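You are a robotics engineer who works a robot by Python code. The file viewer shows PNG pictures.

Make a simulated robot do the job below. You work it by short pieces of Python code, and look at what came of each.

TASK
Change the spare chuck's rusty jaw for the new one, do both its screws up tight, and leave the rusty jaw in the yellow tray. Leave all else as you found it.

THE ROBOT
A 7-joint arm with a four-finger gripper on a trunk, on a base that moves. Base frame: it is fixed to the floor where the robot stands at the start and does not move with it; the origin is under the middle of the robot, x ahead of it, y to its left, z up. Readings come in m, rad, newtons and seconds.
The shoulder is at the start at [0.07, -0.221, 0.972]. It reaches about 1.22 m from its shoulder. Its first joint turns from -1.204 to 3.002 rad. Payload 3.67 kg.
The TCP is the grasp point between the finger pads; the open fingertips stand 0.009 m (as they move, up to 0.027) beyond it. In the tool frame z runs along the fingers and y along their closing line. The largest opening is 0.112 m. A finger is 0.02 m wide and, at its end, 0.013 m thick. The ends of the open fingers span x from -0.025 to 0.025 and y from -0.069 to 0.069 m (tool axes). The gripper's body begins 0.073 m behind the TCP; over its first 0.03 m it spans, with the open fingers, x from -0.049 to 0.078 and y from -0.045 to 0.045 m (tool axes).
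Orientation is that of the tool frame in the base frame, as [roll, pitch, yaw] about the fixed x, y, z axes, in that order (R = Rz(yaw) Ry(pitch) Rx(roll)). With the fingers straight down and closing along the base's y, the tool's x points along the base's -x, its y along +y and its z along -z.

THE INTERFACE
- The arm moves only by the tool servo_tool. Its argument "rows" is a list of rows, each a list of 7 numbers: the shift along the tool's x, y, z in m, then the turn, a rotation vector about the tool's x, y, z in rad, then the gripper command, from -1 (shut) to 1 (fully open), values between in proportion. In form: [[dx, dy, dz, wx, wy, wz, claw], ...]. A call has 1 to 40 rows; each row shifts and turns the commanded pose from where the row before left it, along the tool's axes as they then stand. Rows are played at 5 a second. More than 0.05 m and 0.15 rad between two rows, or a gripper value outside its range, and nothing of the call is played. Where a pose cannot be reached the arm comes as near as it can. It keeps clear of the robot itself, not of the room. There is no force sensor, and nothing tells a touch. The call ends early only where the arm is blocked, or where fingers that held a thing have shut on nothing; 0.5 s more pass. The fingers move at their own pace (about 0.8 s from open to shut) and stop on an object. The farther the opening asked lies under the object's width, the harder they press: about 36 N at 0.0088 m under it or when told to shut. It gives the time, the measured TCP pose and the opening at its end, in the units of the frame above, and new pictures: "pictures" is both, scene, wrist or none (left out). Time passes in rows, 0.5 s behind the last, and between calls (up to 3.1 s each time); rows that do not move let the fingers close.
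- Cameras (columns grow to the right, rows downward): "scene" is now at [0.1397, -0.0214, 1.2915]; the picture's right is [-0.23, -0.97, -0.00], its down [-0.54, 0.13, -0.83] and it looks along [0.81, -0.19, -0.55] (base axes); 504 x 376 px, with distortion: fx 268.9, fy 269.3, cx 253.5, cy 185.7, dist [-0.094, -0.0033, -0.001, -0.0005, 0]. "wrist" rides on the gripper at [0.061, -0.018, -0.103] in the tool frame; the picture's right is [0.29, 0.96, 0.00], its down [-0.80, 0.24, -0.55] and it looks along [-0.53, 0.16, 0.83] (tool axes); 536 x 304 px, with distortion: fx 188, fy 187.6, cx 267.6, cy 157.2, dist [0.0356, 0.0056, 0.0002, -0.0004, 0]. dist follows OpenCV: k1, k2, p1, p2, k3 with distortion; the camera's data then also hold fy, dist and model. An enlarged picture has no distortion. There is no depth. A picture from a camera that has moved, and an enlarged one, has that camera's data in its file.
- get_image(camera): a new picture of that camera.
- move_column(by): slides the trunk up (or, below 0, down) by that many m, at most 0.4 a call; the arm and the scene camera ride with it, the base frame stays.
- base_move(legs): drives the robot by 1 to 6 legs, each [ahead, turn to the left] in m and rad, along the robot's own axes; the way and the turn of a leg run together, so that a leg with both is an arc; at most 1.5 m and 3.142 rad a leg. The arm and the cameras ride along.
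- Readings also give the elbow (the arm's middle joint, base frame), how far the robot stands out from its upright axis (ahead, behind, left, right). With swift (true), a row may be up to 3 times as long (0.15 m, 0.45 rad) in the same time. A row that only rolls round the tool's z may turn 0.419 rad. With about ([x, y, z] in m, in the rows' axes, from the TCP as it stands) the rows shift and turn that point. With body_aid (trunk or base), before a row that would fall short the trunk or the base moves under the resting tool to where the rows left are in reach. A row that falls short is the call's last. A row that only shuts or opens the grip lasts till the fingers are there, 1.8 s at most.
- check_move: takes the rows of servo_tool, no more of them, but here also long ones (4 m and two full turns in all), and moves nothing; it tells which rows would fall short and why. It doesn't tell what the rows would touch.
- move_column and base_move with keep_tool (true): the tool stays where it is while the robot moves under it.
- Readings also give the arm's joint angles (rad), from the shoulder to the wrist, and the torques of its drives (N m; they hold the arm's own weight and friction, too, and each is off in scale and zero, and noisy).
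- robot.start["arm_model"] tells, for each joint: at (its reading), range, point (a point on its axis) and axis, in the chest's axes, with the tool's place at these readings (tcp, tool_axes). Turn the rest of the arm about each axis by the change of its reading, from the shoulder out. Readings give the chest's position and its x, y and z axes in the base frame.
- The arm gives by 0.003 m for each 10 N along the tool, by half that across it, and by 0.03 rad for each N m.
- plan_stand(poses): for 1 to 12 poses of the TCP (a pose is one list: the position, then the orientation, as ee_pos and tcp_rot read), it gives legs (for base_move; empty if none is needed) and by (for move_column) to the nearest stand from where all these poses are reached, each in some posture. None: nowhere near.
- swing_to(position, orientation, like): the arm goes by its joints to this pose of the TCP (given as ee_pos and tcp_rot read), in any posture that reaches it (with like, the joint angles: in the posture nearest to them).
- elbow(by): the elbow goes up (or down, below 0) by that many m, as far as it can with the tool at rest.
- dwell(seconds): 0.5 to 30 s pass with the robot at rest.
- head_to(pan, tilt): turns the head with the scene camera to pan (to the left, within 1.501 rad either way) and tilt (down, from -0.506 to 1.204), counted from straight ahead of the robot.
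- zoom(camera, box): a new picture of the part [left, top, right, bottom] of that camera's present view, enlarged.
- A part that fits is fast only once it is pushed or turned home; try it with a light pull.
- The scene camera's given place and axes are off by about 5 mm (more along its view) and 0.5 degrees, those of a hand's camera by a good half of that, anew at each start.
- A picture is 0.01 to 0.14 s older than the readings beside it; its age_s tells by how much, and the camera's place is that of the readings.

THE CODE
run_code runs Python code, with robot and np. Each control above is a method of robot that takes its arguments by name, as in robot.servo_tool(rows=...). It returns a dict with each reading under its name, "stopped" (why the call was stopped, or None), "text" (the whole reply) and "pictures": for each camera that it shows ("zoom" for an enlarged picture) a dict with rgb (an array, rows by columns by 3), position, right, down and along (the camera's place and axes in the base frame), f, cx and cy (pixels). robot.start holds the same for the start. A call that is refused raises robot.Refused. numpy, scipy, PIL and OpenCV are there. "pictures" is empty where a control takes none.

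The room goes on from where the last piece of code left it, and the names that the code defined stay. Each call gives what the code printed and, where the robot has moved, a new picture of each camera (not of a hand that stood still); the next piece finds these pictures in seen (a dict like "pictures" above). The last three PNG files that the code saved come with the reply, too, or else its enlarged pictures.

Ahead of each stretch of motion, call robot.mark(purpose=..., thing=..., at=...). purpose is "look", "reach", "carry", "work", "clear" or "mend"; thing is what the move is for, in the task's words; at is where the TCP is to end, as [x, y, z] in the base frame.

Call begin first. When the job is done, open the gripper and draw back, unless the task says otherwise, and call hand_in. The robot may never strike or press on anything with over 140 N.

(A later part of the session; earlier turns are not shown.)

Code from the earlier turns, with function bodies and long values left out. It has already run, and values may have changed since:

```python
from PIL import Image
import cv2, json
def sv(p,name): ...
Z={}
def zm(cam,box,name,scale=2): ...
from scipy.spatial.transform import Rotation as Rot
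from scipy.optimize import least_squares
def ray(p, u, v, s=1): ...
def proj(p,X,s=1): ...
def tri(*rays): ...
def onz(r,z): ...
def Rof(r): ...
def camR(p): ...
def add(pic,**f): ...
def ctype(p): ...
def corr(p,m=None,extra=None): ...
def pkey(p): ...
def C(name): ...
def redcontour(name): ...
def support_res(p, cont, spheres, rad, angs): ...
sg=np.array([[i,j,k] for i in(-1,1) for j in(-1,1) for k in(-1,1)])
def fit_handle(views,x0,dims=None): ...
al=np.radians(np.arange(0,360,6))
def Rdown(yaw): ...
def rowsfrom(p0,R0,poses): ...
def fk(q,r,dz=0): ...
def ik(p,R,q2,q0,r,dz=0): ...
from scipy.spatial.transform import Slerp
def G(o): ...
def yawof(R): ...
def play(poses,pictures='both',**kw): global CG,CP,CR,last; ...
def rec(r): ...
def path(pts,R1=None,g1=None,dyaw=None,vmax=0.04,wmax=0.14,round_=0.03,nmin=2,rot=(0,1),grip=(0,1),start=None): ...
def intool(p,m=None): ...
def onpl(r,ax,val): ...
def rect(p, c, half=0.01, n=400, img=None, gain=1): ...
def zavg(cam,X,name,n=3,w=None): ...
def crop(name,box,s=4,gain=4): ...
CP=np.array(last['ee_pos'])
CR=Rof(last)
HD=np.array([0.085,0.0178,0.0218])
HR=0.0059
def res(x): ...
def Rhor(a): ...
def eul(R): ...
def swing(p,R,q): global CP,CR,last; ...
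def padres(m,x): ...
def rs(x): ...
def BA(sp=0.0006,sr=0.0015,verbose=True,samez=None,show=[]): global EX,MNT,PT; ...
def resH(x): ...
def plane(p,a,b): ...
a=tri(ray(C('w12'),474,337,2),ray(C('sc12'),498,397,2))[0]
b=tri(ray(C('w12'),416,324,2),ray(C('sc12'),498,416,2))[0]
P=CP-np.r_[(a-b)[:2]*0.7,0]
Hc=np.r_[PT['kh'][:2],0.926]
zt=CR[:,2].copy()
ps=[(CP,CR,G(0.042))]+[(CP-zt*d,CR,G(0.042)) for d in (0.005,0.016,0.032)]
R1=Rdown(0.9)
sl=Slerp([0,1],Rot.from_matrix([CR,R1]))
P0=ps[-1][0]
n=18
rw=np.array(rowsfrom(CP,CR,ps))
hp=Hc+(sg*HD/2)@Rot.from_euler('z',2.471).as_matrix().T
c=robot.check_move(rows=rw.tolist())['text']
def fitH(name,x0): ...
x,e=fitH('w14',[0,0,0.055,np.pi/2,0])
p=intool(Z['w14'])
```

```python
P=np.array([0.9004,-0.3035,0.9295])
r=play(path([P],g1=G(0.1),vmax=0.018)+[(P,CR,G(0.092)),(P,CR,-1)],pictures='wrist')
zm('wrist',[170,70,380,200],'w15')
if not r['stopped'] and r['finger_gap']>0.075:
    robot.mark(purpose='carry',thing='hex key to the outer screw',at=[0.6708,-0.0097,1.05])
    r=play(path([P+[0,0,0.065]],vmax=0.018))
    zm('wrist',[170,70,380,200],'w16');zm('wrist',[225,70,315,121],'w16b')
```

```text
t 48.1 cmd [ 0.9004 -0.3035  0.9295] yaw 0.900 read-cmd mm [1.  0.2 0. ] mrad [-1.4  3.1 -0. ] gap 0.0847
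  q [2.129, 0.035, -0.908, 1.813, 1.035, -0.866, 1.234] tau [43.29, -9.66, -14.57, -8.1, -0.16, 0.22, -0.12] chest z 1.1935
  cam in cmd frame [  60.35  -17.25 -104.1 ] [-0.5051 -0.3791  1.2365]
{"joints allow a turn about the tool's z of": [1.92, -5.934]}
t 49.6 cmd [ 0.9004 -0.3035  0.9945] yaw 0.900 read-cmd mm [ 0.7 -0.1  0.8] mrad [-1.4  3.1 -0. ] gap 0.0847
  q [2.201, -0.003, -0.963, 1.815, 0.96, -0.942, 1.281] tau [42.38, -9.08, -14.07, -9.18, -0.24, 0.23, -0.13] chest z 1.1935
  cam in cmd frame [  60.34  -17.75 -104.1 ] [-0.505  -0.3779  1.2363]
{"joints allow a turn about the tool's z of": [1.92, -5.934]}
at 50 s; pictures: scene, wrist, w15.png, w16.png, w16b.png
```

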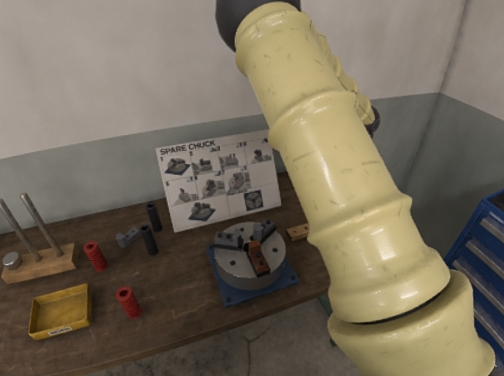

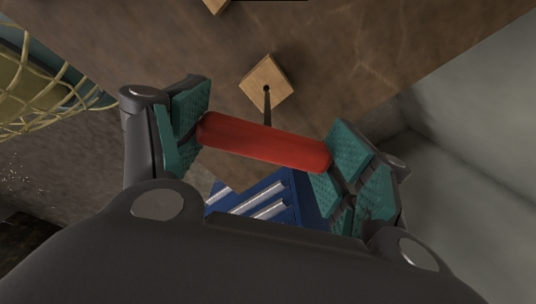

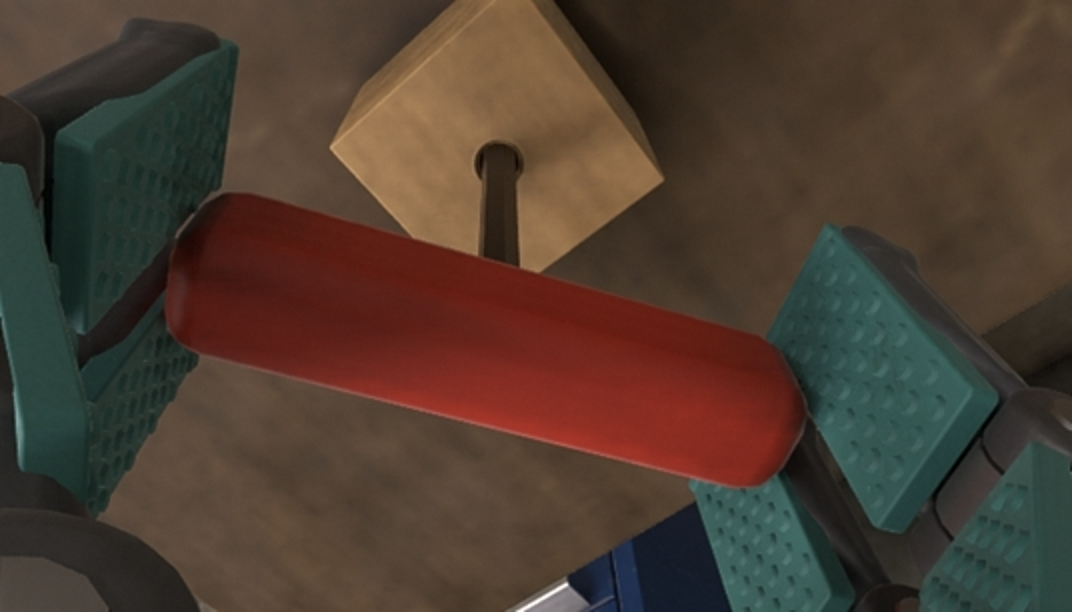

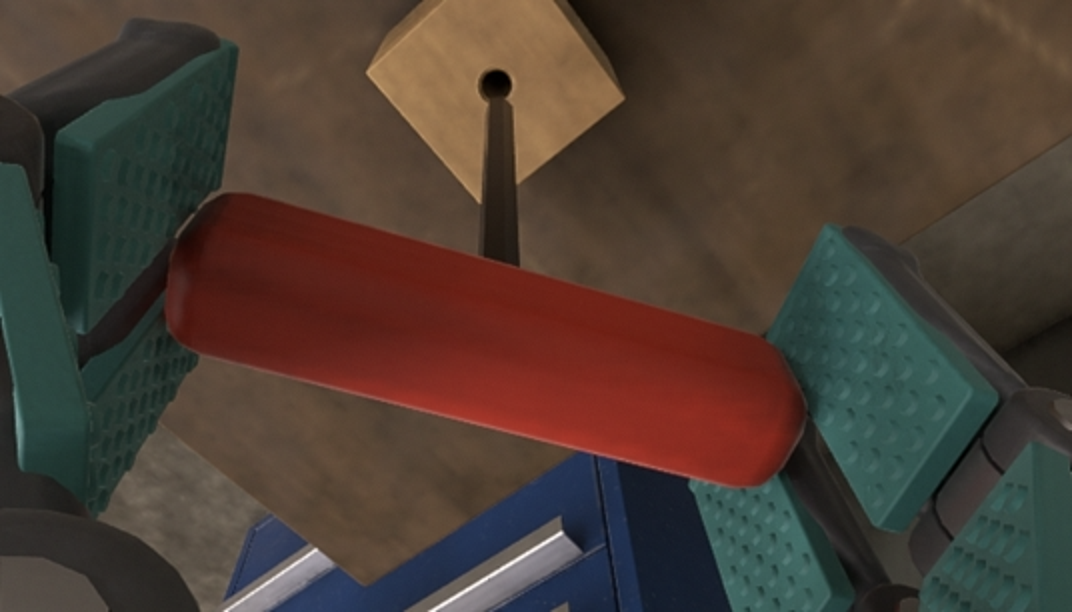

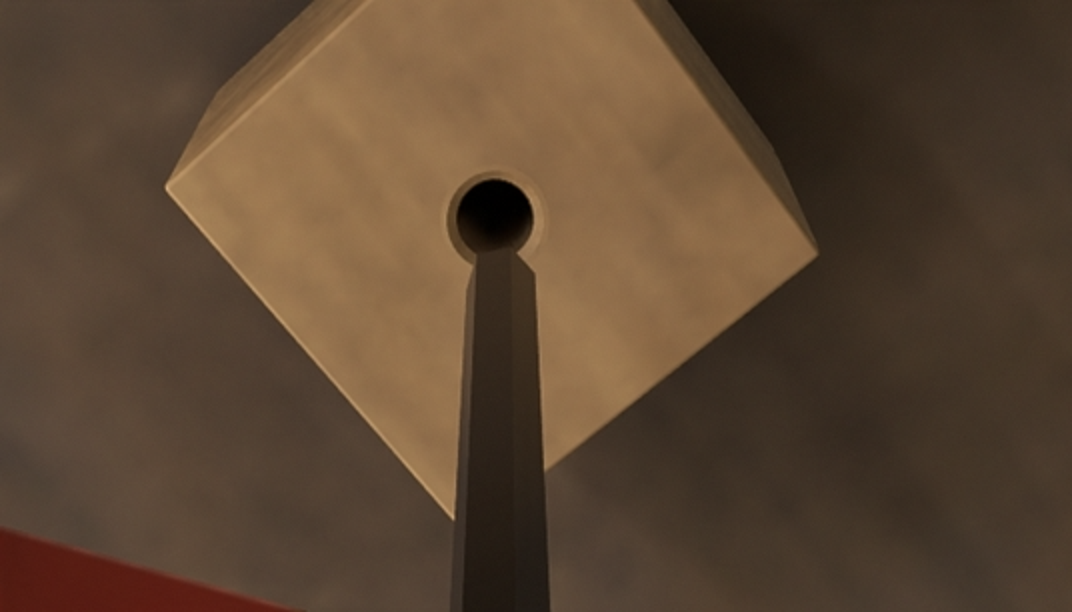

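```python
x,e=fitH('w16',[0,0,0.004,np.pi/2,0]); print(x,e,x[3]-np.pi/2)
TIP=onz(ray(intool(Z['w16b']),500.5,283,2),x[2]+0.1197); print(TIP)
R1=Rdown(np.radians(83)); P=PT['so']+[0,0,0.010]-R1@TIP
ps=path([CP+[-0.03,0.04,0.06],np.r_[P[:2],1.085],P],R1,vmax=0.03,rot=(0,0.85))
c=robot.check_move(rows=rowsfrom(CP,CR,ps))['text']; print(c)
def look(name,X,ws=30,ww=60):
    a=zavg('wrist',X,name+'w',n=2,w=ww); b=zavg('scene',X,name+'s',n=2,w=ws)
    for k,q in((name+'w',a),(name+'s',b)):
        im=(255*(q['rgb']/255.)**0.6).astype(np.uint8); Image.fromarray(cv2.resize(im,None,fx=2,fy=2,interpolation=cv2.INTER_CUBIC)).save(k+'.png')
if c.startswith('every'):
    r=play(ps); zavg('wrist',PT['so'],'w17',n=1,w=220); look('v17',PT['so'])
```

```text
[-0.0011 -0.0002  0.0067  1.5376  0.0561] 2.24115456120512 -0.03320776687273064
[-0.0001  0.0004  0.1264]
every row is in reach
t 53.4 cmd [ 0.6704 -0.0096  1.0603] yaw 1.449 read-cmd mm [ 0.3 -0.6 -0.8] mrad [-0.4  4.7  3.4] gap 0.0847
  q [2.803, -0.246, -0.272, 2.342, 0.576, -0.607, 1.456] tau [26.36, 4.97, -7.3, -9.43, -0.1, 0.42, -0.19] chest z 1.1931
  cam in cmd frame [  60.05  -19.6  -101.84] [-0.5017 -0.3776  1.2353]
{"joints allow a turn about the tool's z of": [0.0, -6.109]}
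at 53 s; pictures: scene, wrist, w17.png, v17w.png, v17s.png
```

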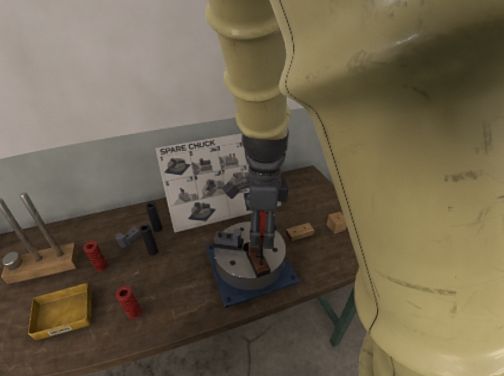

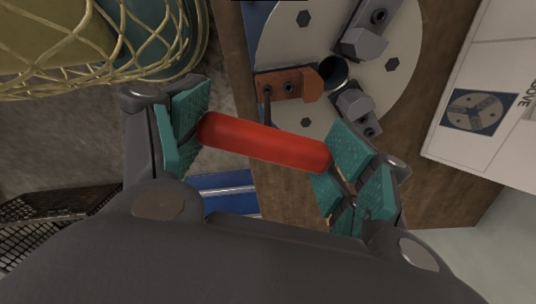

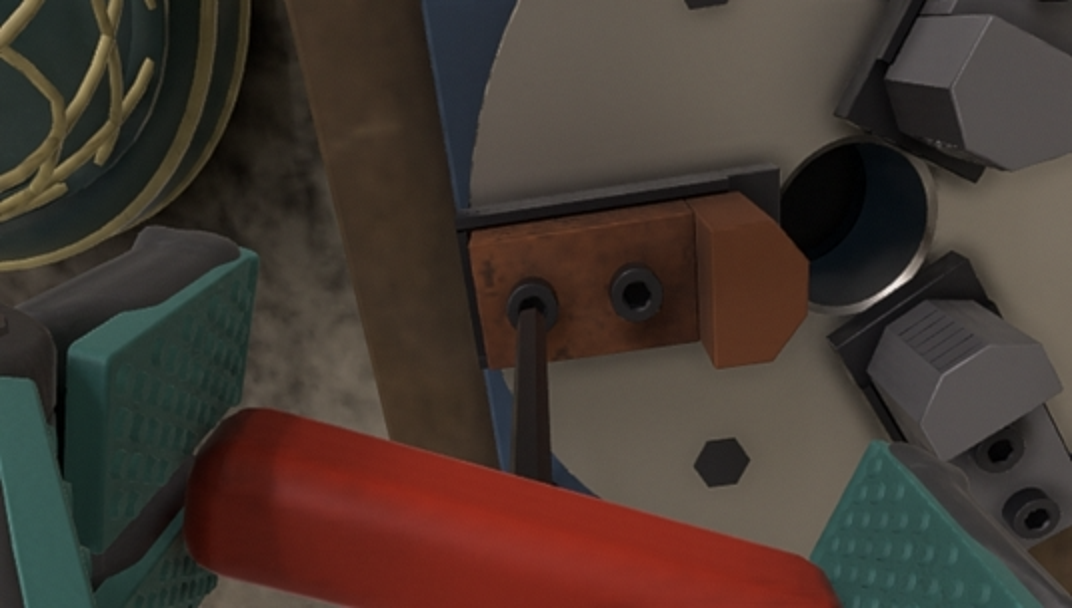

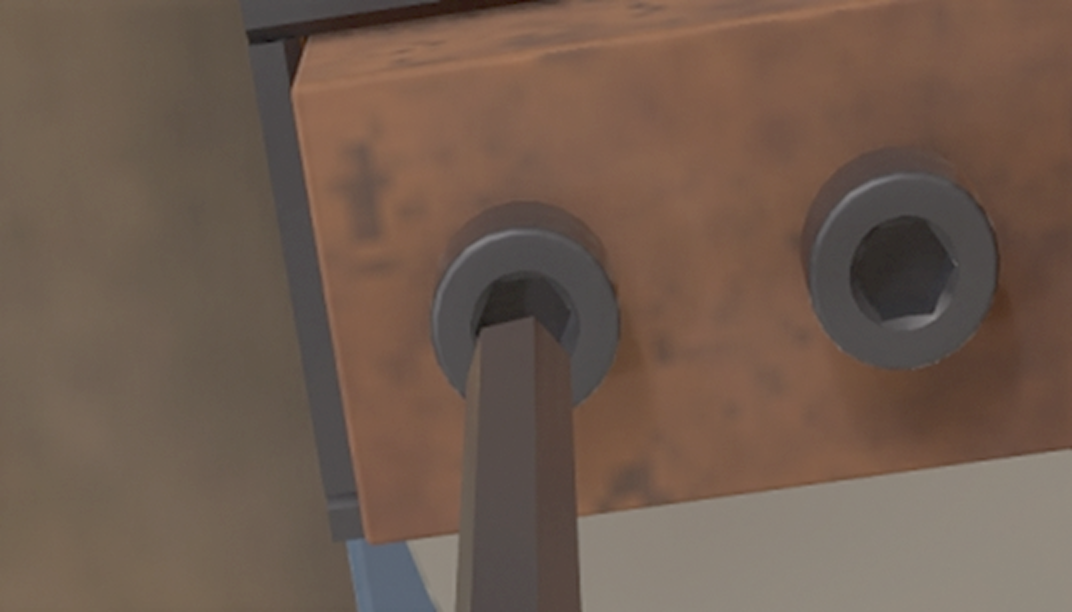

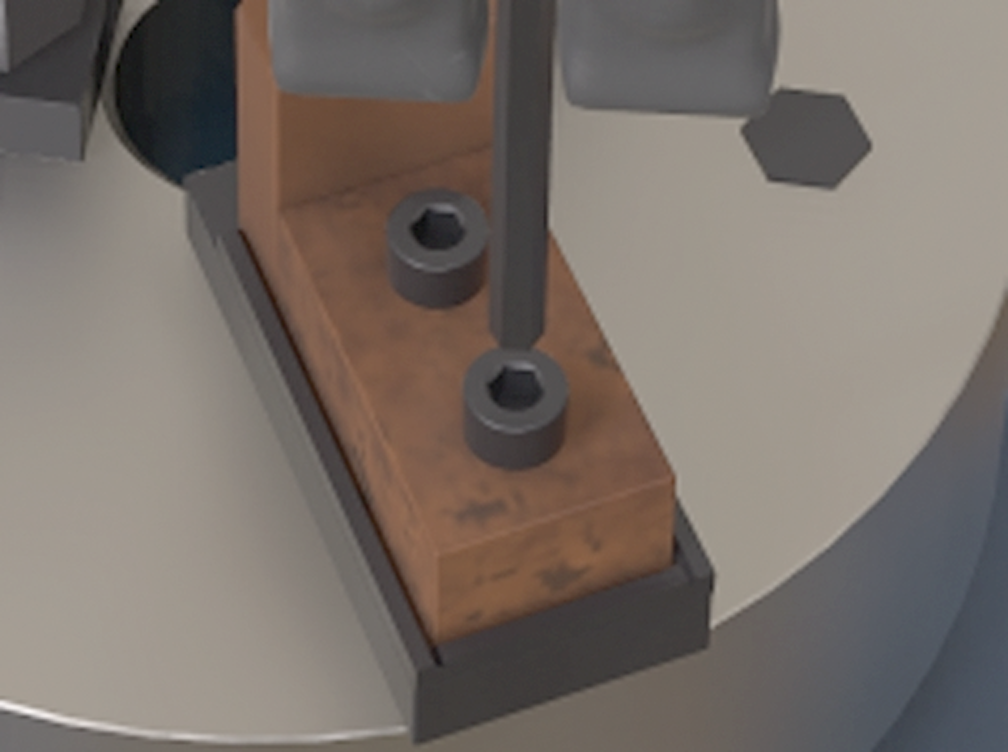

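```python
add('v17w',so=(525,323),si=(904,270),r1=(294,92),r2=(368,544),tip17=(520,361.5))
add('v17s',so=(515,388),si=(437,229),r1=(437,554),r2=(675,477),pR=(807,138),tip17=(518,328))
add('w17',pR=(721,462),r3=(713,229),r4=(718,368),Bo=(1037,519),At=(991,15),Bn=(943,459))
BA(verbose=['v17w','v17s','w17','w14'],show=['b1','kh','tip17','so','si','r1','r2','r3','r4','pR','hL','hR'])
print(CR.T@(PT['tip17']-CP))
```

```text
cost 154.44318245343874 n 406
[[ 0.37   -2.8949  4.4141  9.1872 -3.5711 -5.1345]
 [ 1.3551  3.944   3.409   6.4085  1.0564  2.4386]] [ 0.0574 -0.0165 -0.1019]
v17s rms 1.30 max 3.8 tip17 [ 0.21 -0.1  -0.03  0.2   0.1  -0.23]
v17w rms 0.68 max 1.5 si [ 0.22  0.5   0.64  0.98 -2.06 -2.87]
w14 rms 0.69 max 1.1 c3 [ 0.05  0.21  0.14  0.21 -0.11 -0.71]
w17 rms 1.39 max 3.6 pR [ 0.22  0.5   0.64  0.98 -2.06 -2.87]
b1 [ 0.8688 -0.2876  0.8006]
kh [ 0.8999 -0.3036  0.8495]
tip17 [ 0.67   -0.0097  0.9356]
so [ 0.6703 -0.0101  0.9237]
si [ 0.6952 -0.0022  0.9237]
r1 [0.6525 0.0005 0.9157]
r2 [ 0.6619 -0.0295  0.9157]
r3 [0.7064 0.0179 0.9392]
r4 [ 0.7159 -0.012   0.9394]
pR [ 0.7392 -0.0562  0.8851]
hL [ 0.869  -0.1432  0.8213]
hR [ 0.8827 -0.1851  0.8212]
[-0.0002 -0.0004  0.1247]
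at 53 s; pictures: none, as the robot has not moved
```

```python
TIP=np.array([-0.0001,0.0,0.1247]); Y0=np.radians(83)
SO=np.array([0.6706,-0.0098]); ZT=0.9237+0.1247   # TCP height with the tip level with the tight screw's top
robot.mark(purpose='work',thing='outer screw of the rusty jaw',at=[SO[0],SO[1],ZT-0.004])
r=play([(np.r_[SO,ZT+d],Rdown(Y0),-1) for d in (0.009,0.005,0.002,0.0,-0.0015,-0.003,-0.004)])
look('v18',PT['so'])
```

```text
t 55.0 cmd [ 0.6706 -0.0098  1.0444] yaw 1.449 read-cmd mm [0.7 0.8 3.1] mrad [1.8 6.4 3.4] gap 0.0847
  q [2.784, -0.236, -0.264, 2.347, 0.586, -0.579, 1.449] tau [21.31, 5.17, -5.25, -6.21, -0.15, 0.67, -0.18] chest z 1.1932
  cam in cmd frame [  61.35  -18.92 -106.2 ] [-0.5004 -0.3783  1.235 ]
{"joints allow a turn about the tool's z of": [0.0, -6.109]}
at 55 s; pictures: scene, wrist, v18w.png, v18s.png
```

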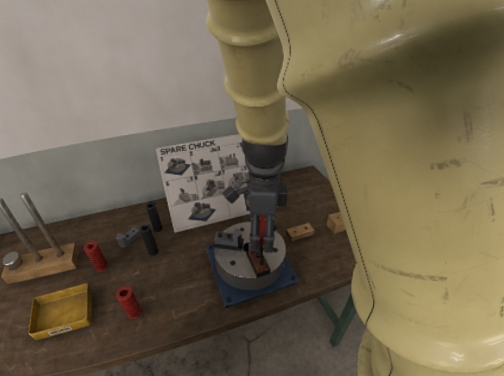

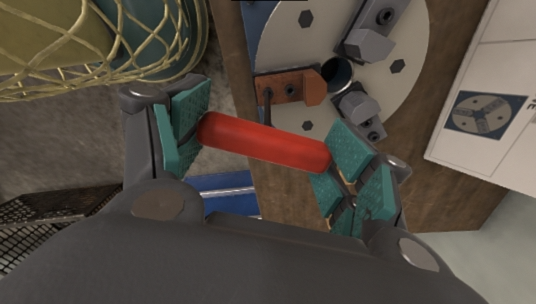

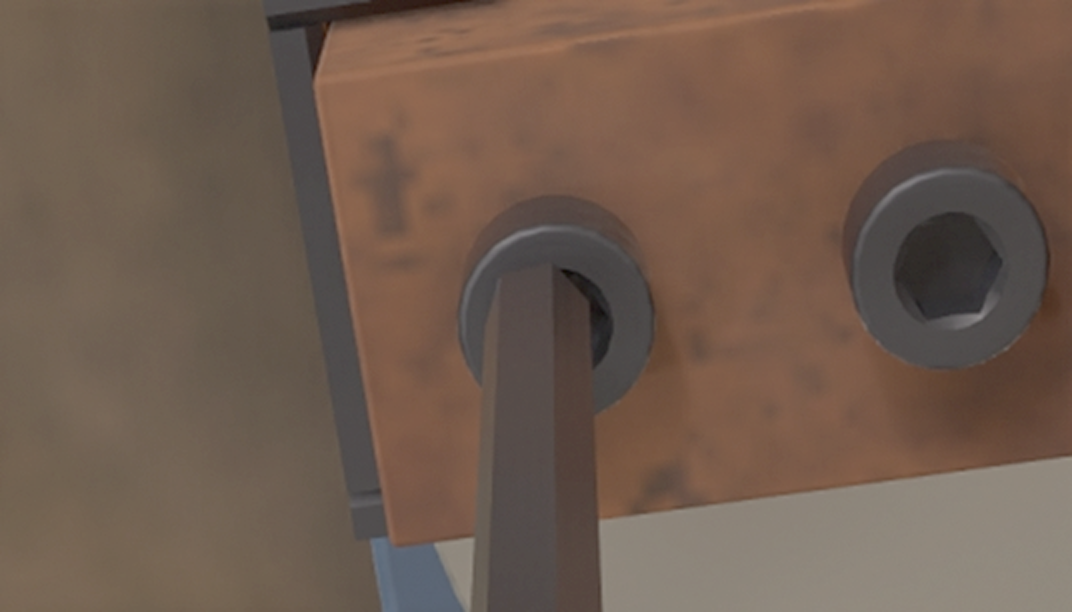

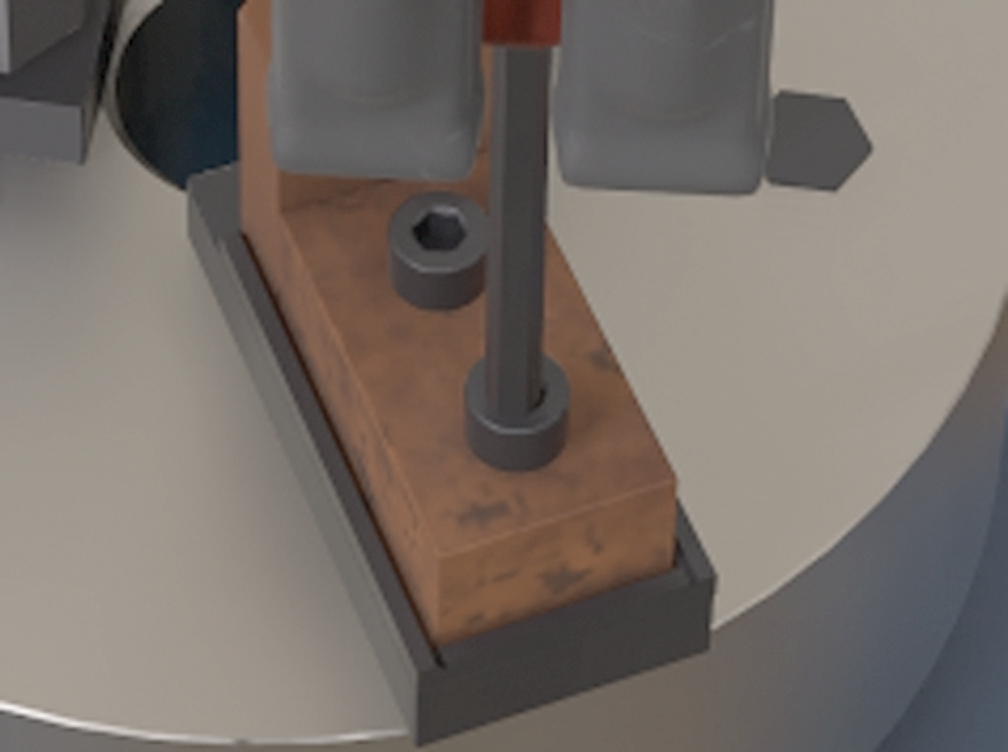

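```python
S=SO+[0.0013,-0.0007]
r=play([(np.r_[SO,ZT-0.001],CR,-1),(np.r_[S,ZT-0.0007],CR,-1),(np.r_[S,ZT-0.001],CR,-1),(np.r_[S,ZT-0.0025],CR,-1),(np.r_[S,ZT-0.004],CR,-1)])
look('v19',PT['so'])
```

```text
t 56.3 cmd [ 0.6719 -0.0105  1.0444] yaw 1.449 read-cmd mm [-0.3 -0.1  2.3] mrad [6.5 3.8 3.4] gap 0.0847
  q [2.782, -0.227, -0.265, 2.347, 0.586, -0.574, 1.443] tau [24.98, 3.3, -5.67, -8.43, -0.26, 0.95, -0.08] chest z 1.1931
  cam in cmd frame [  60.5   -19.32 -107.3 ] [-0.4973 -0.371   1.2348]
{"joints allow a turn about the tool's z of": [0.0, -6.109]}
at 56 s; pictures: scene, wrist, v19w.png, v19s.png
```

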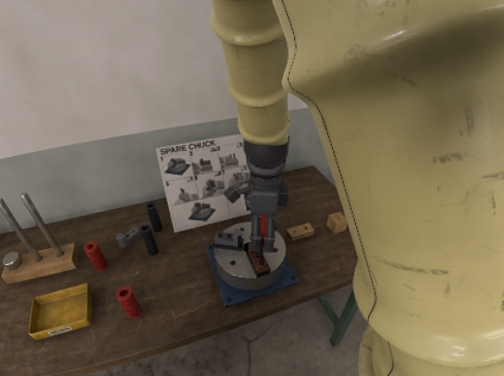

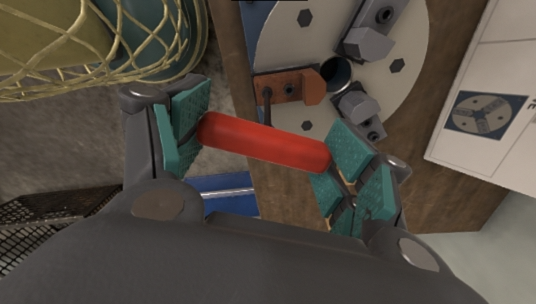

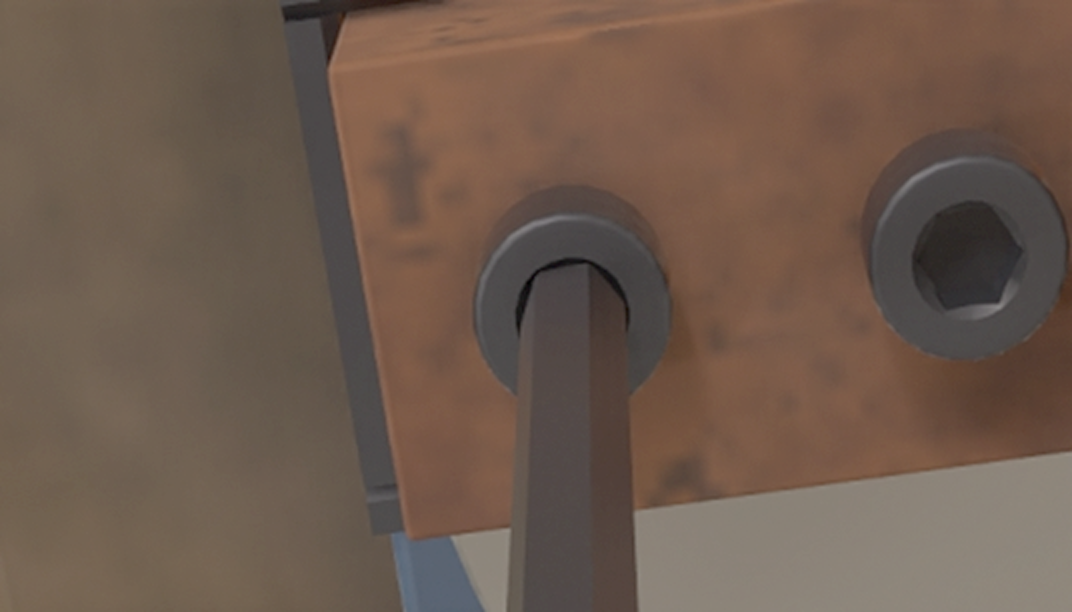

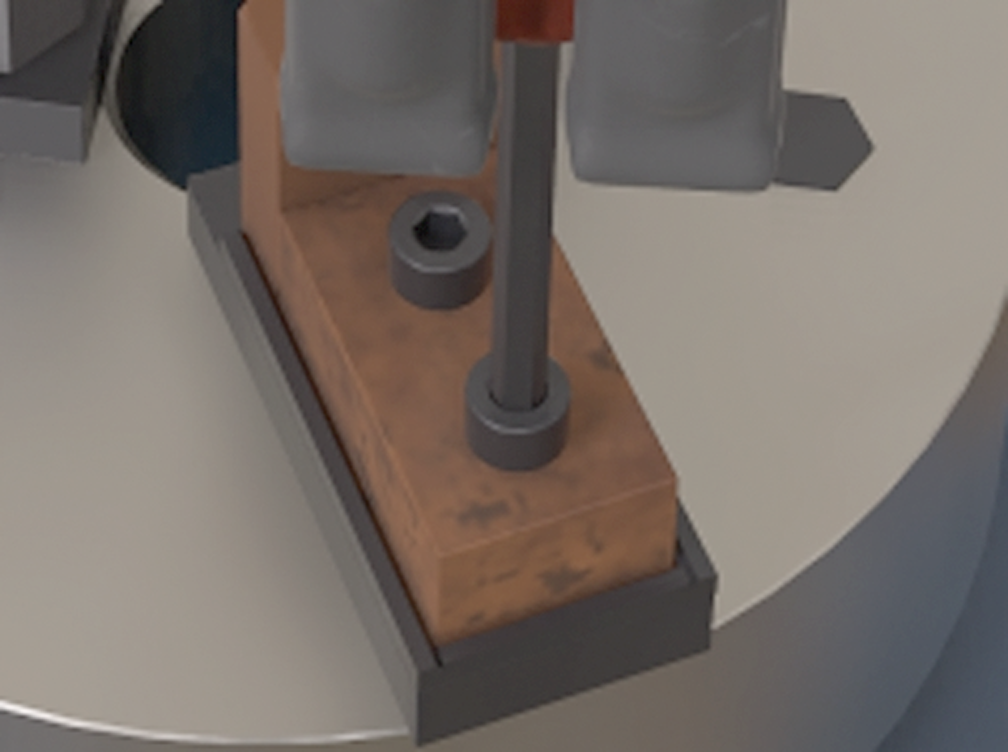

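```python
def gam(a,g=0.5,k=1.6): return np.clip(255*k*(a/255.)**g,0,255).astype(np.uint8)
p=intool(Z['v17w']); o=onz(ray(p,525,323,2),0.1366); i_=onz(ray(p,904,270,2),0.1366); t=onz(ray(p,520,361.5,2),0.1247)
p2=intool(Z['v19w']); o2=onz(ray(p2,573,312,2),0.124); p3=intool(Z['v18w']); o3=onz(ray(p3,556,323,2),0.1247)
p4=intool(Z['w16b']); t4=onz(ray(p4,500.5,283,2),0.1247); print(t,t4,o2)
ims=[gam(rect(a,b,half=0.007,n=420)) for a,b in((p,o),(p,i_),(p,t),(p3,o3),(p2,o2),(p4,t4))]
Image.fromarray(np.vstack([np.hstack(ims[:3]),np.hstack(ims[3:])])).save('r.png')
```

```text
[0.0011 0.0001 0.1247] [0.0006 0.0001 0.1247] [0.001  0.0001 0.124 ]
at 56 s; pictures: r.png
```

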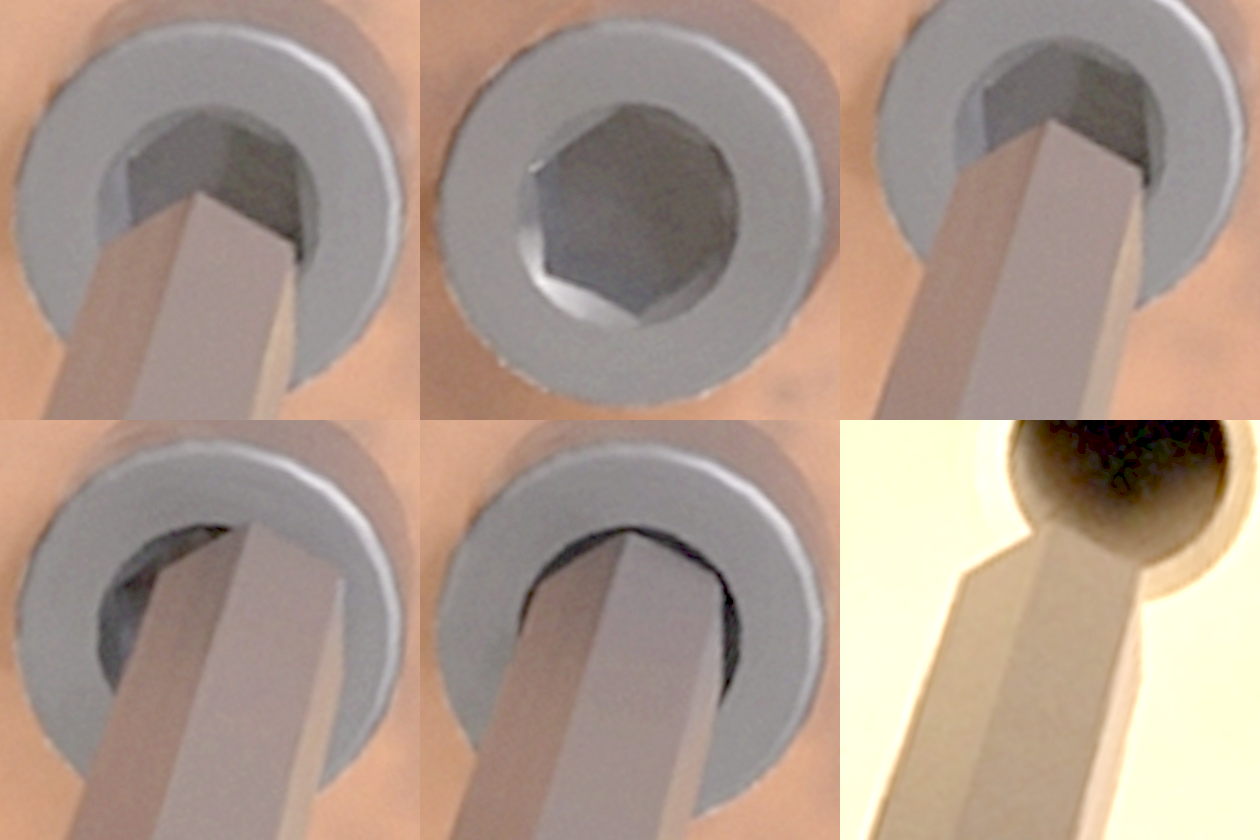

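```python
S=SO+[0.0008,-0.0002]
ps=[(np.r_[S,ZT-0.0045],Rdown(Y0-np.radians(a)),-1) for a in (1,2,3,4,3)]
print(robot.check_move(rows=rowsfrom(CP,CR,ps))['text'])
r=play(ps); look('v20',PT['so'])
```

```text
every row is in reach
t 57.6 cmd [ 0.6714 -0.01    1.0439] yaw 1.396 read-cmd mm [0.4 0.1 0.6] mrad [ 2.6  3.2 -5.3] gap 0.0847
  q [2.773, -0.239, -0.271, 2.349, 0.613, -0.576, 1.48] tau [27.29, 3.9, -6.5, -9.47, -0.19, 0.59, -0.15] chest z 1.193
  cam in cmd frame [  59.45  -18.71 -103.8 ] [-0.4996 -0.3759  1.2434]
{"joints allow a turn about the tool's z of": [0.0, -6.283]}
at 58 s; pictures: scene, wrist, v20w.png, v20s.png
```

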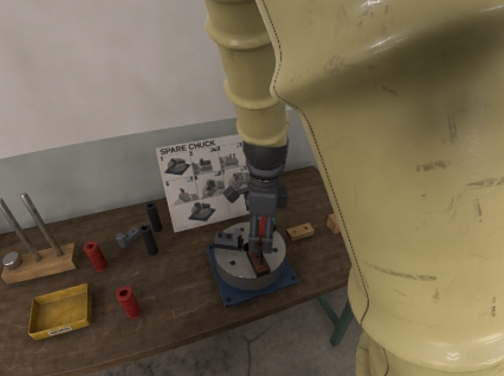

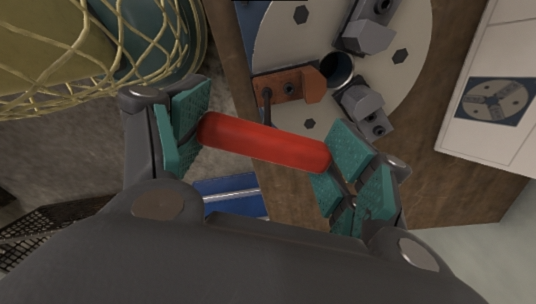

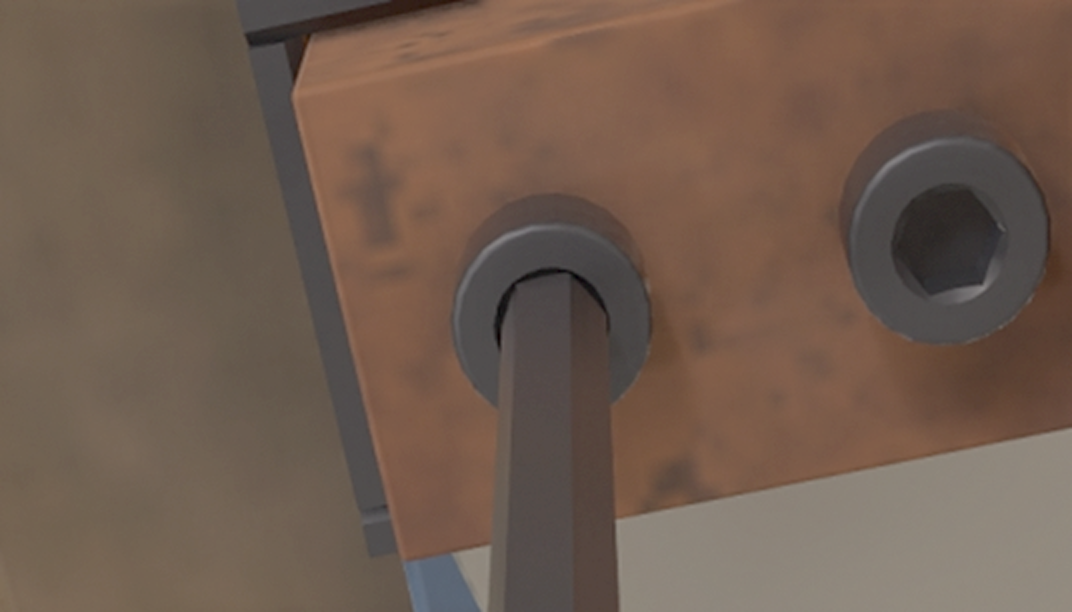

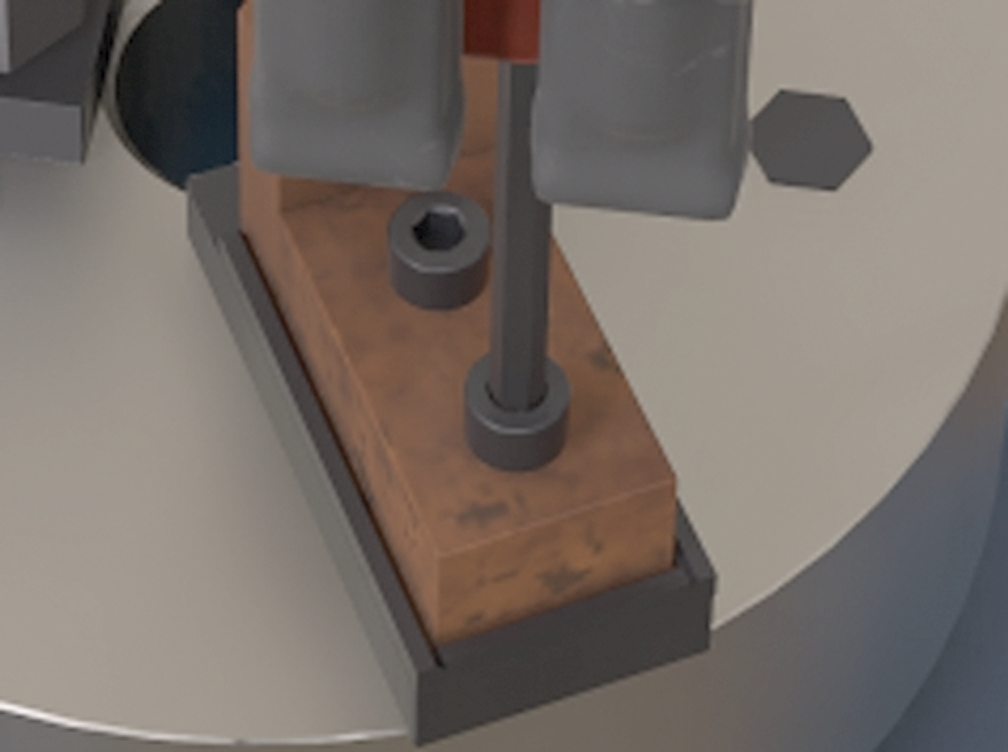

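```python
TIP=np.array([0.0005,0,0.1247]); SO=np.array([0.6711,-0.0095])
def kp(S,h,deg,g=-1):
    R=Rdown(np.radians(deg)); return (np.r_[S,0.9237+h]-R@TIP,R,g)
r=play([kp(SO,-0.006,a) for a in (81,83,86,90,95,101,108,115)]); look('v21',PT['so'])
```

```text
t 59.6 cmd [ 0.6713 -0.01    1.0424] yaw 2.007 read-cmd mm [ 1.2 -0.2  1.7] mrad [-1.1 -2.3  4.9] gap 0.0847
  q [2.803, -0.119, -0.197, 2.351, 0.365, -0.506, 1.1] tau [26.25, 1.19, -3.57, -8.86, -0.14, 0.27, -0.09] chest z 1.193
  cam in cmd frame [  60.23  -21.14 -105.  ] [-0.5053 -0.3731  1.2335]
{"joints allow a turn about the tool's z of": [0.698, -5.585]}
at 60 s; pictures: scene, wrist, v21w.png, v21s.png
```

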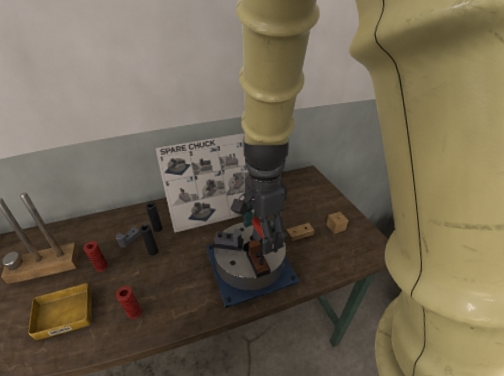

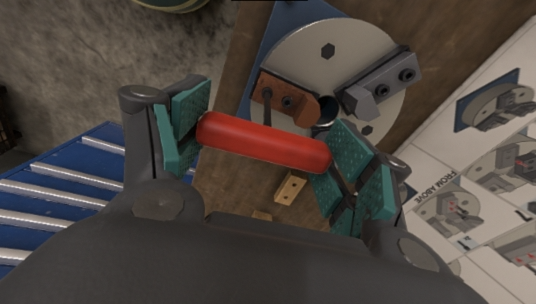

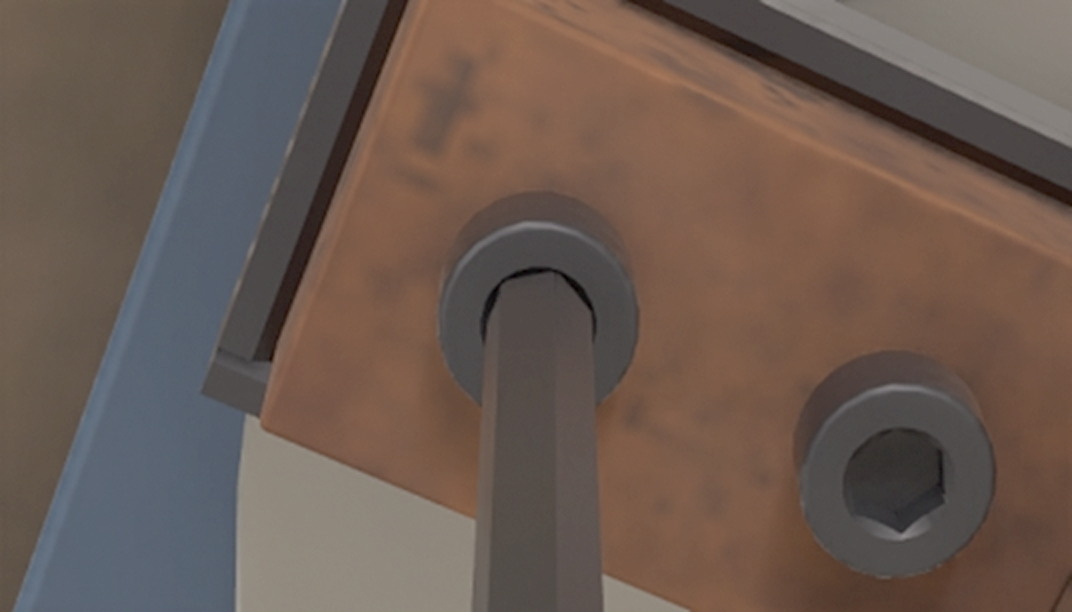

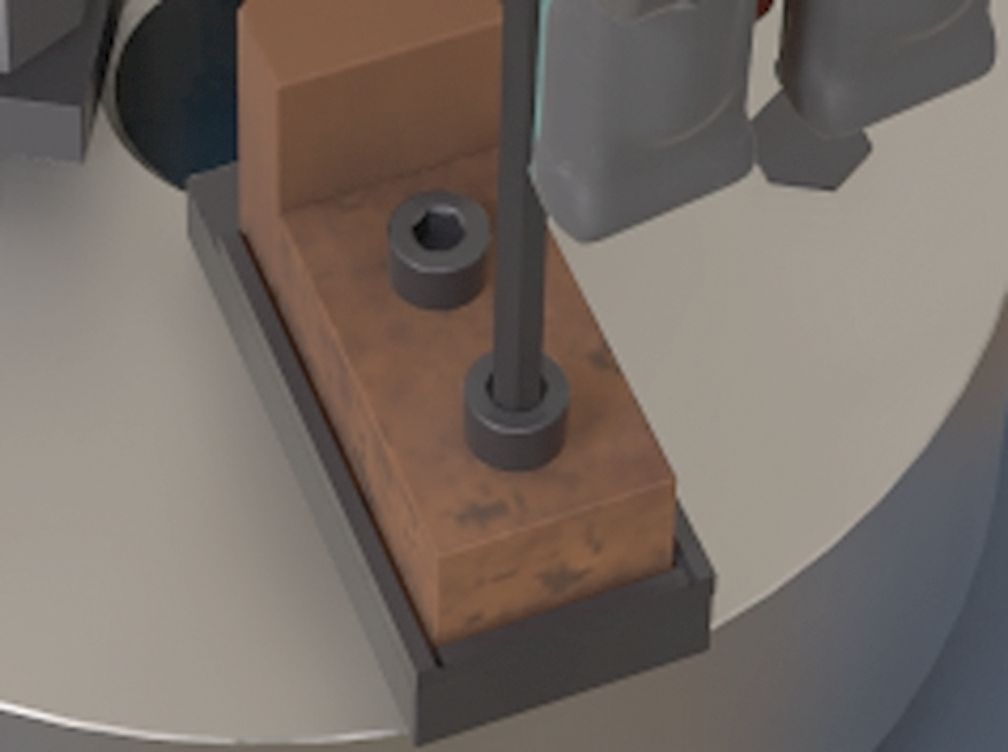

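```python
def angs(a0,a1,step=23):
    n=2
    while True:
        v=np.minimum(1,np.minimum((np.arange(n)+1)/2.5,(n-np.arange(n))/2.5)); d=v/v.sum()*(a1-a0)
        if abs(d).max()<=step: return a0+np.cumsum(d)
        n+=1
ps=[kp(SO,-0.0058+0.00125*(a-80)/360,a) for a in angs(115,384)]
print(robot.check_move(rows=rowsfrom(CP,CR,ps))['text'])
try:
    r=play(ps); look('v22',PT['so'])
except robot.Refused as e: print('refused',e)
```

```text
every row is in reach
t 62.7 cmd [ 0.6706 -0.0097  1.0437] yaw 0.419 read-cmd mm [0.8 0.6 0.9] mrad [ 3.4 -6.2 -0.9] gap 0.0847
  q [2.728, 0.822, 0.367, 2.353, -1.152, -1.002, -2.162] tau [24.66, -20.52, 9.51, -5.63, 0.22, 0.02, -0.18] chest z 1.1919
  cam in cmd frame [  60.18  -17.76 -105.74] [-0.4977 -0.3733  1.241 ]
{"joints allow a turn about the tool's z of": [5.411, -0.873]}
at 63 s; pictures: scene, wrist, v22w.png, v22s.png
```

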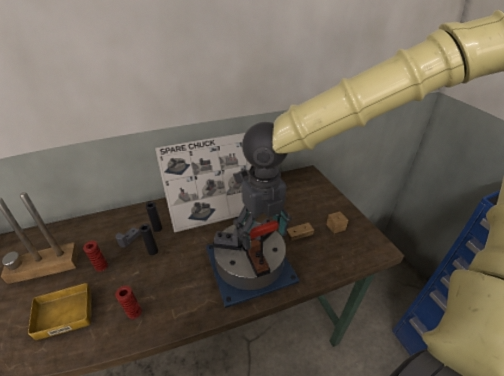

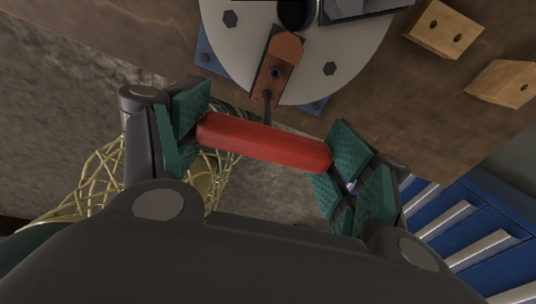

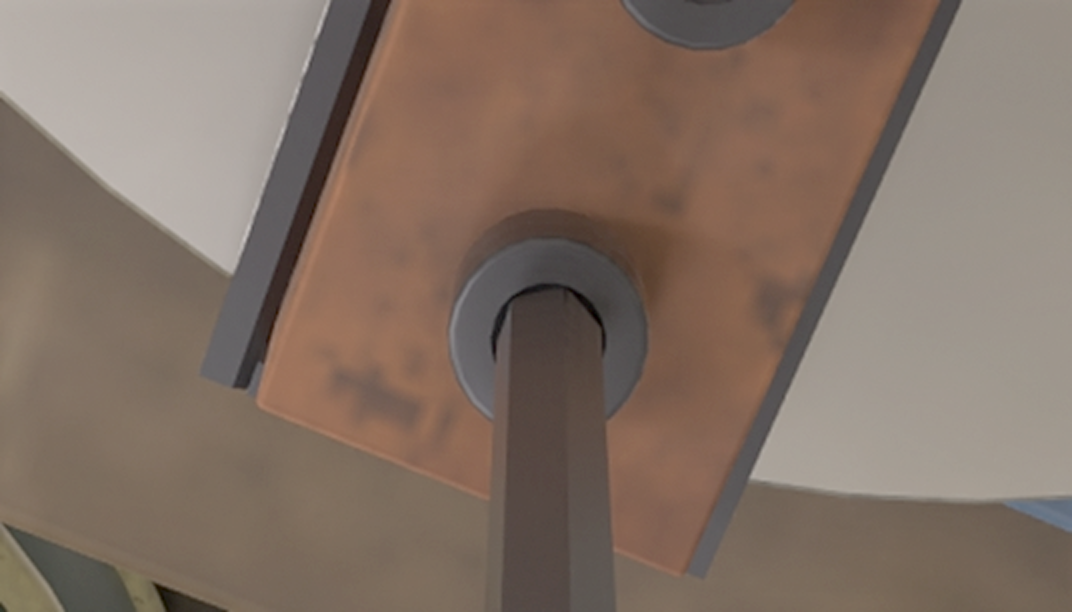

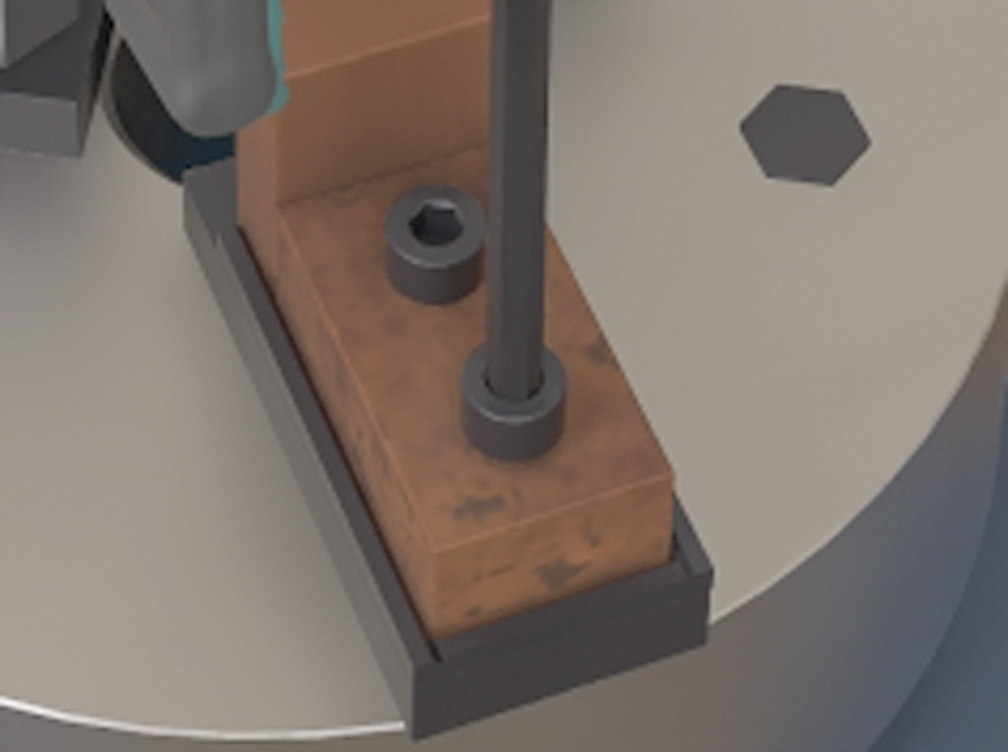

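```python
from scipy.ndimage import map_coordinates, gaussian_filter
from scipy.optimize import minimize
def prep(p,sig=1.0): return gaussian_filter(np.sqrt(p['rgb'].astype(float)),(sig,sig,0))
def samp(im,p,X):
    uv=proj(p,X); return np.stack([map_coordinates(im[...,k],[uv[:,1],uv[:,0]],order=1,mode='nearest') for k in range(3)],1)
def edge_score(im,p,X,N,d,cap=1.5):
    return np.tanh(np.linalg.norm(samp(im,p,X+N*d)-samp(im,p,X-N*d),axis=1)/cap).mean()
def head_outline(p,c,dn,r=0.0065,h=0.008,skip=38,near=True):
    # c: centre of the head's top; dn: unit vector down the screw (+-z)
    v=p['position']-c; a0=np.arctan2(v[1],v[0])
    far=a0+np.radians(np.r_[np.arange(90,180-skip,4),-np.arange(90,180-skip,4)]); nr=a0+np.radians(np.arange(-88,89,5))
    Nf=np.stack([np.cos(far),np.sin(far),0*far],1); Nn=np.stack([np.cos(nr),np.sin(nr),0*nr],1)
    if not near: return c+Nf*r+dn*0.0003,Nf
    return np.vstack([c+Nf*r+dn*0.0003,c+Nn*r+dn*h]),np.vstack([Nf,Nn])
def search2(f,c0,half,step):
    a=np.arange(-half,half+1e-9,step); b=max(((f(c0+[x,y,0]),x,y) for x in a for y in a))
    s=minimize(lambda d:-f(c0+[d[0]/1e3,d[1]/1e3,0]),[b[1]*1e3,b[2]*1e3],method='Nelder-Mead',options=dict(xatol=0.01,fatol=1e-5,initial_simplex=np.array([b[1],b[2]])*1e3+np.array([[0,0],[.15,0],[0,.15]])))
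    return c0+[s.x[0]/1e3,s.x[1]/1e3,0],-s.fun
def fit_head(p,c0,dn,half=0.003,d=0.00025,**k):
    im=prep(p); return search2(lambda c:edge_score(im,p,*head_outline(p,c,dn,**k),d),np.array(c0,float),half,0.00025)
def tip_outline(c,rot=0.0):
    V=[c+0.00346*np.array([np.cos(a),np.sin(a),0]) for a in np.radians([60,0,-60,-120])+rot]; X=[];N=[]
    for a,b in zip(V[:2],V[1:3]):
        n=(a+b)/2-c; n/=np.linalg.norm(n)
        for t in np.linspace(0.1,0.9,12): X.append(a+(b-a)*t);N.append(n)
    for a,n in((V[0],[0.28,0.96,0]),(V[3],[-0.28,-0.96,0])):
        for t in np.linspace(0.001,0.05,12): X.append(a-[c[0]*t/0.12,c[1]*t/0.12,t]);N.append(n)
    return np.array(X),np.array(N)
def fit_tip(p,c0,half=0.001):
    im=prep(p); return search2(lambda c:edge_score(im,p,*tip_outline(c),0.0002,cap=0.8),np.array(c0,float),half,0.0002)
UP=np.array([0,0,1.])
def scene_shift(p,ref,c,half):
    # shift of the picture against a reference, from a fixed patch (flattened on its own plane)
    A=rect(ref,c,half,160).astype(np.float32).mean(2); B=rect(p,c,half,160).astype(np.float32).mean(2)
    W=np.eye(2,3,dtype=np.float32); cc,W=cv2.findTransformECC(A,B,W,cv2.MOTION_TRANSLATION,(3,100,1e-6),None,5)
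    return np.array([-W[1,2],-W[0,2],0])*2*half/159,cc
SREF=C('v17s'); TAILC=np.array([0.6455,-0.0145,0.9157])
def sfix(name,c=None,half=0.016,ref=None):
    p=corr(Z[name]); d,cc=scene_shift(p,SREF if ref is None else ref,TAILC if c is None else c,half); p['position']=p['position']-d; return p
def screw_h(name,k):
    p=sfix(name); im=prep(p); hs=np.arange(-0.002,0.014,0.00005)
    sc=[edge_score(im,p,*head_outline(p,PT[k]+UP*h,-UP),0.0004,cap=4) for h in hs]; return round(hs[np.argmax(sc)]*1000,2),round(max(sc),2)
for n in('v17','v18','v20','v21','v22'): print(n,screw_h(n+'s','so'),screw_h(n+'s','si'))
for n,z in(('v17',0.1366),('v18',0.1247),('v19',0.124),('v20',0.1205),('v21',0.1202),('v22',0.1202)):
    p=intool(Z[n+'w']); print(n,fit_head(p,[0,0,z],UP),fit_tip(p,[0.001,0,0.1247]))
```

```text
v17 (np.float64(0.25), np.float64(0.44)) (np.float64(0.35), np.float64(0.38))
v18 (np.float64(0.25), np.float64(0.44)) (np.float64(0.3), np.float64(0.36))
v20 (np.float64(0.2), np.float64(0.45)) (np.float64(0.3), np.float64(0.41))
v21 (np.float64(0.25), np.float64(0.45)) (np.float64(0.3), np.float64(0.42))
v22 (np.float64(1.1), np.float64(0.42)) (np.float64(0.25), np.float64(0.38))
v17 (array([0.0006, 0.0006, 0.1366]), np.float64(0.721808822067247)) (array([0.0007, 0.0001, 0.1247]), np.float64(0.9285032183077134))
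v18 (array([0.0004, 0.0016, 0.1247]), np.float64(0.7167334864360473)) (array([0.0008, 0.0002, 0.1247]), np.float64(0.8212620377131832))
v19 (array([0.0008, 0.0001, 0.124 ]), np.float64(0.7297780350731754)) (array([0.0007, 0.0001, 0.1247]), np.float64(0.9456165476957938))
v20 (array([ 0.001 , -0.0001,  0.1205]), np.float64(0.7546260241630446)) (array([0.0006, 0.0002, 0.1247]), np.float64(0.9406928942479004))
v21 (array([0.0013, 0.0001, 0.1202]), np.float64(0.7348991571547505)) (array([0.0003, 0.0004, 0.1247]), np.float64(0.9400848432589268))
v22 (array([-0.0009,  0.0002,  0.1202]), np.float64(0.7432284763456907)) (array([ 0.0014, -0.0003,  0.1247]), np.float64(0.7459262223056324))
at 63 s; pictures: none, as the robot has not moved
```

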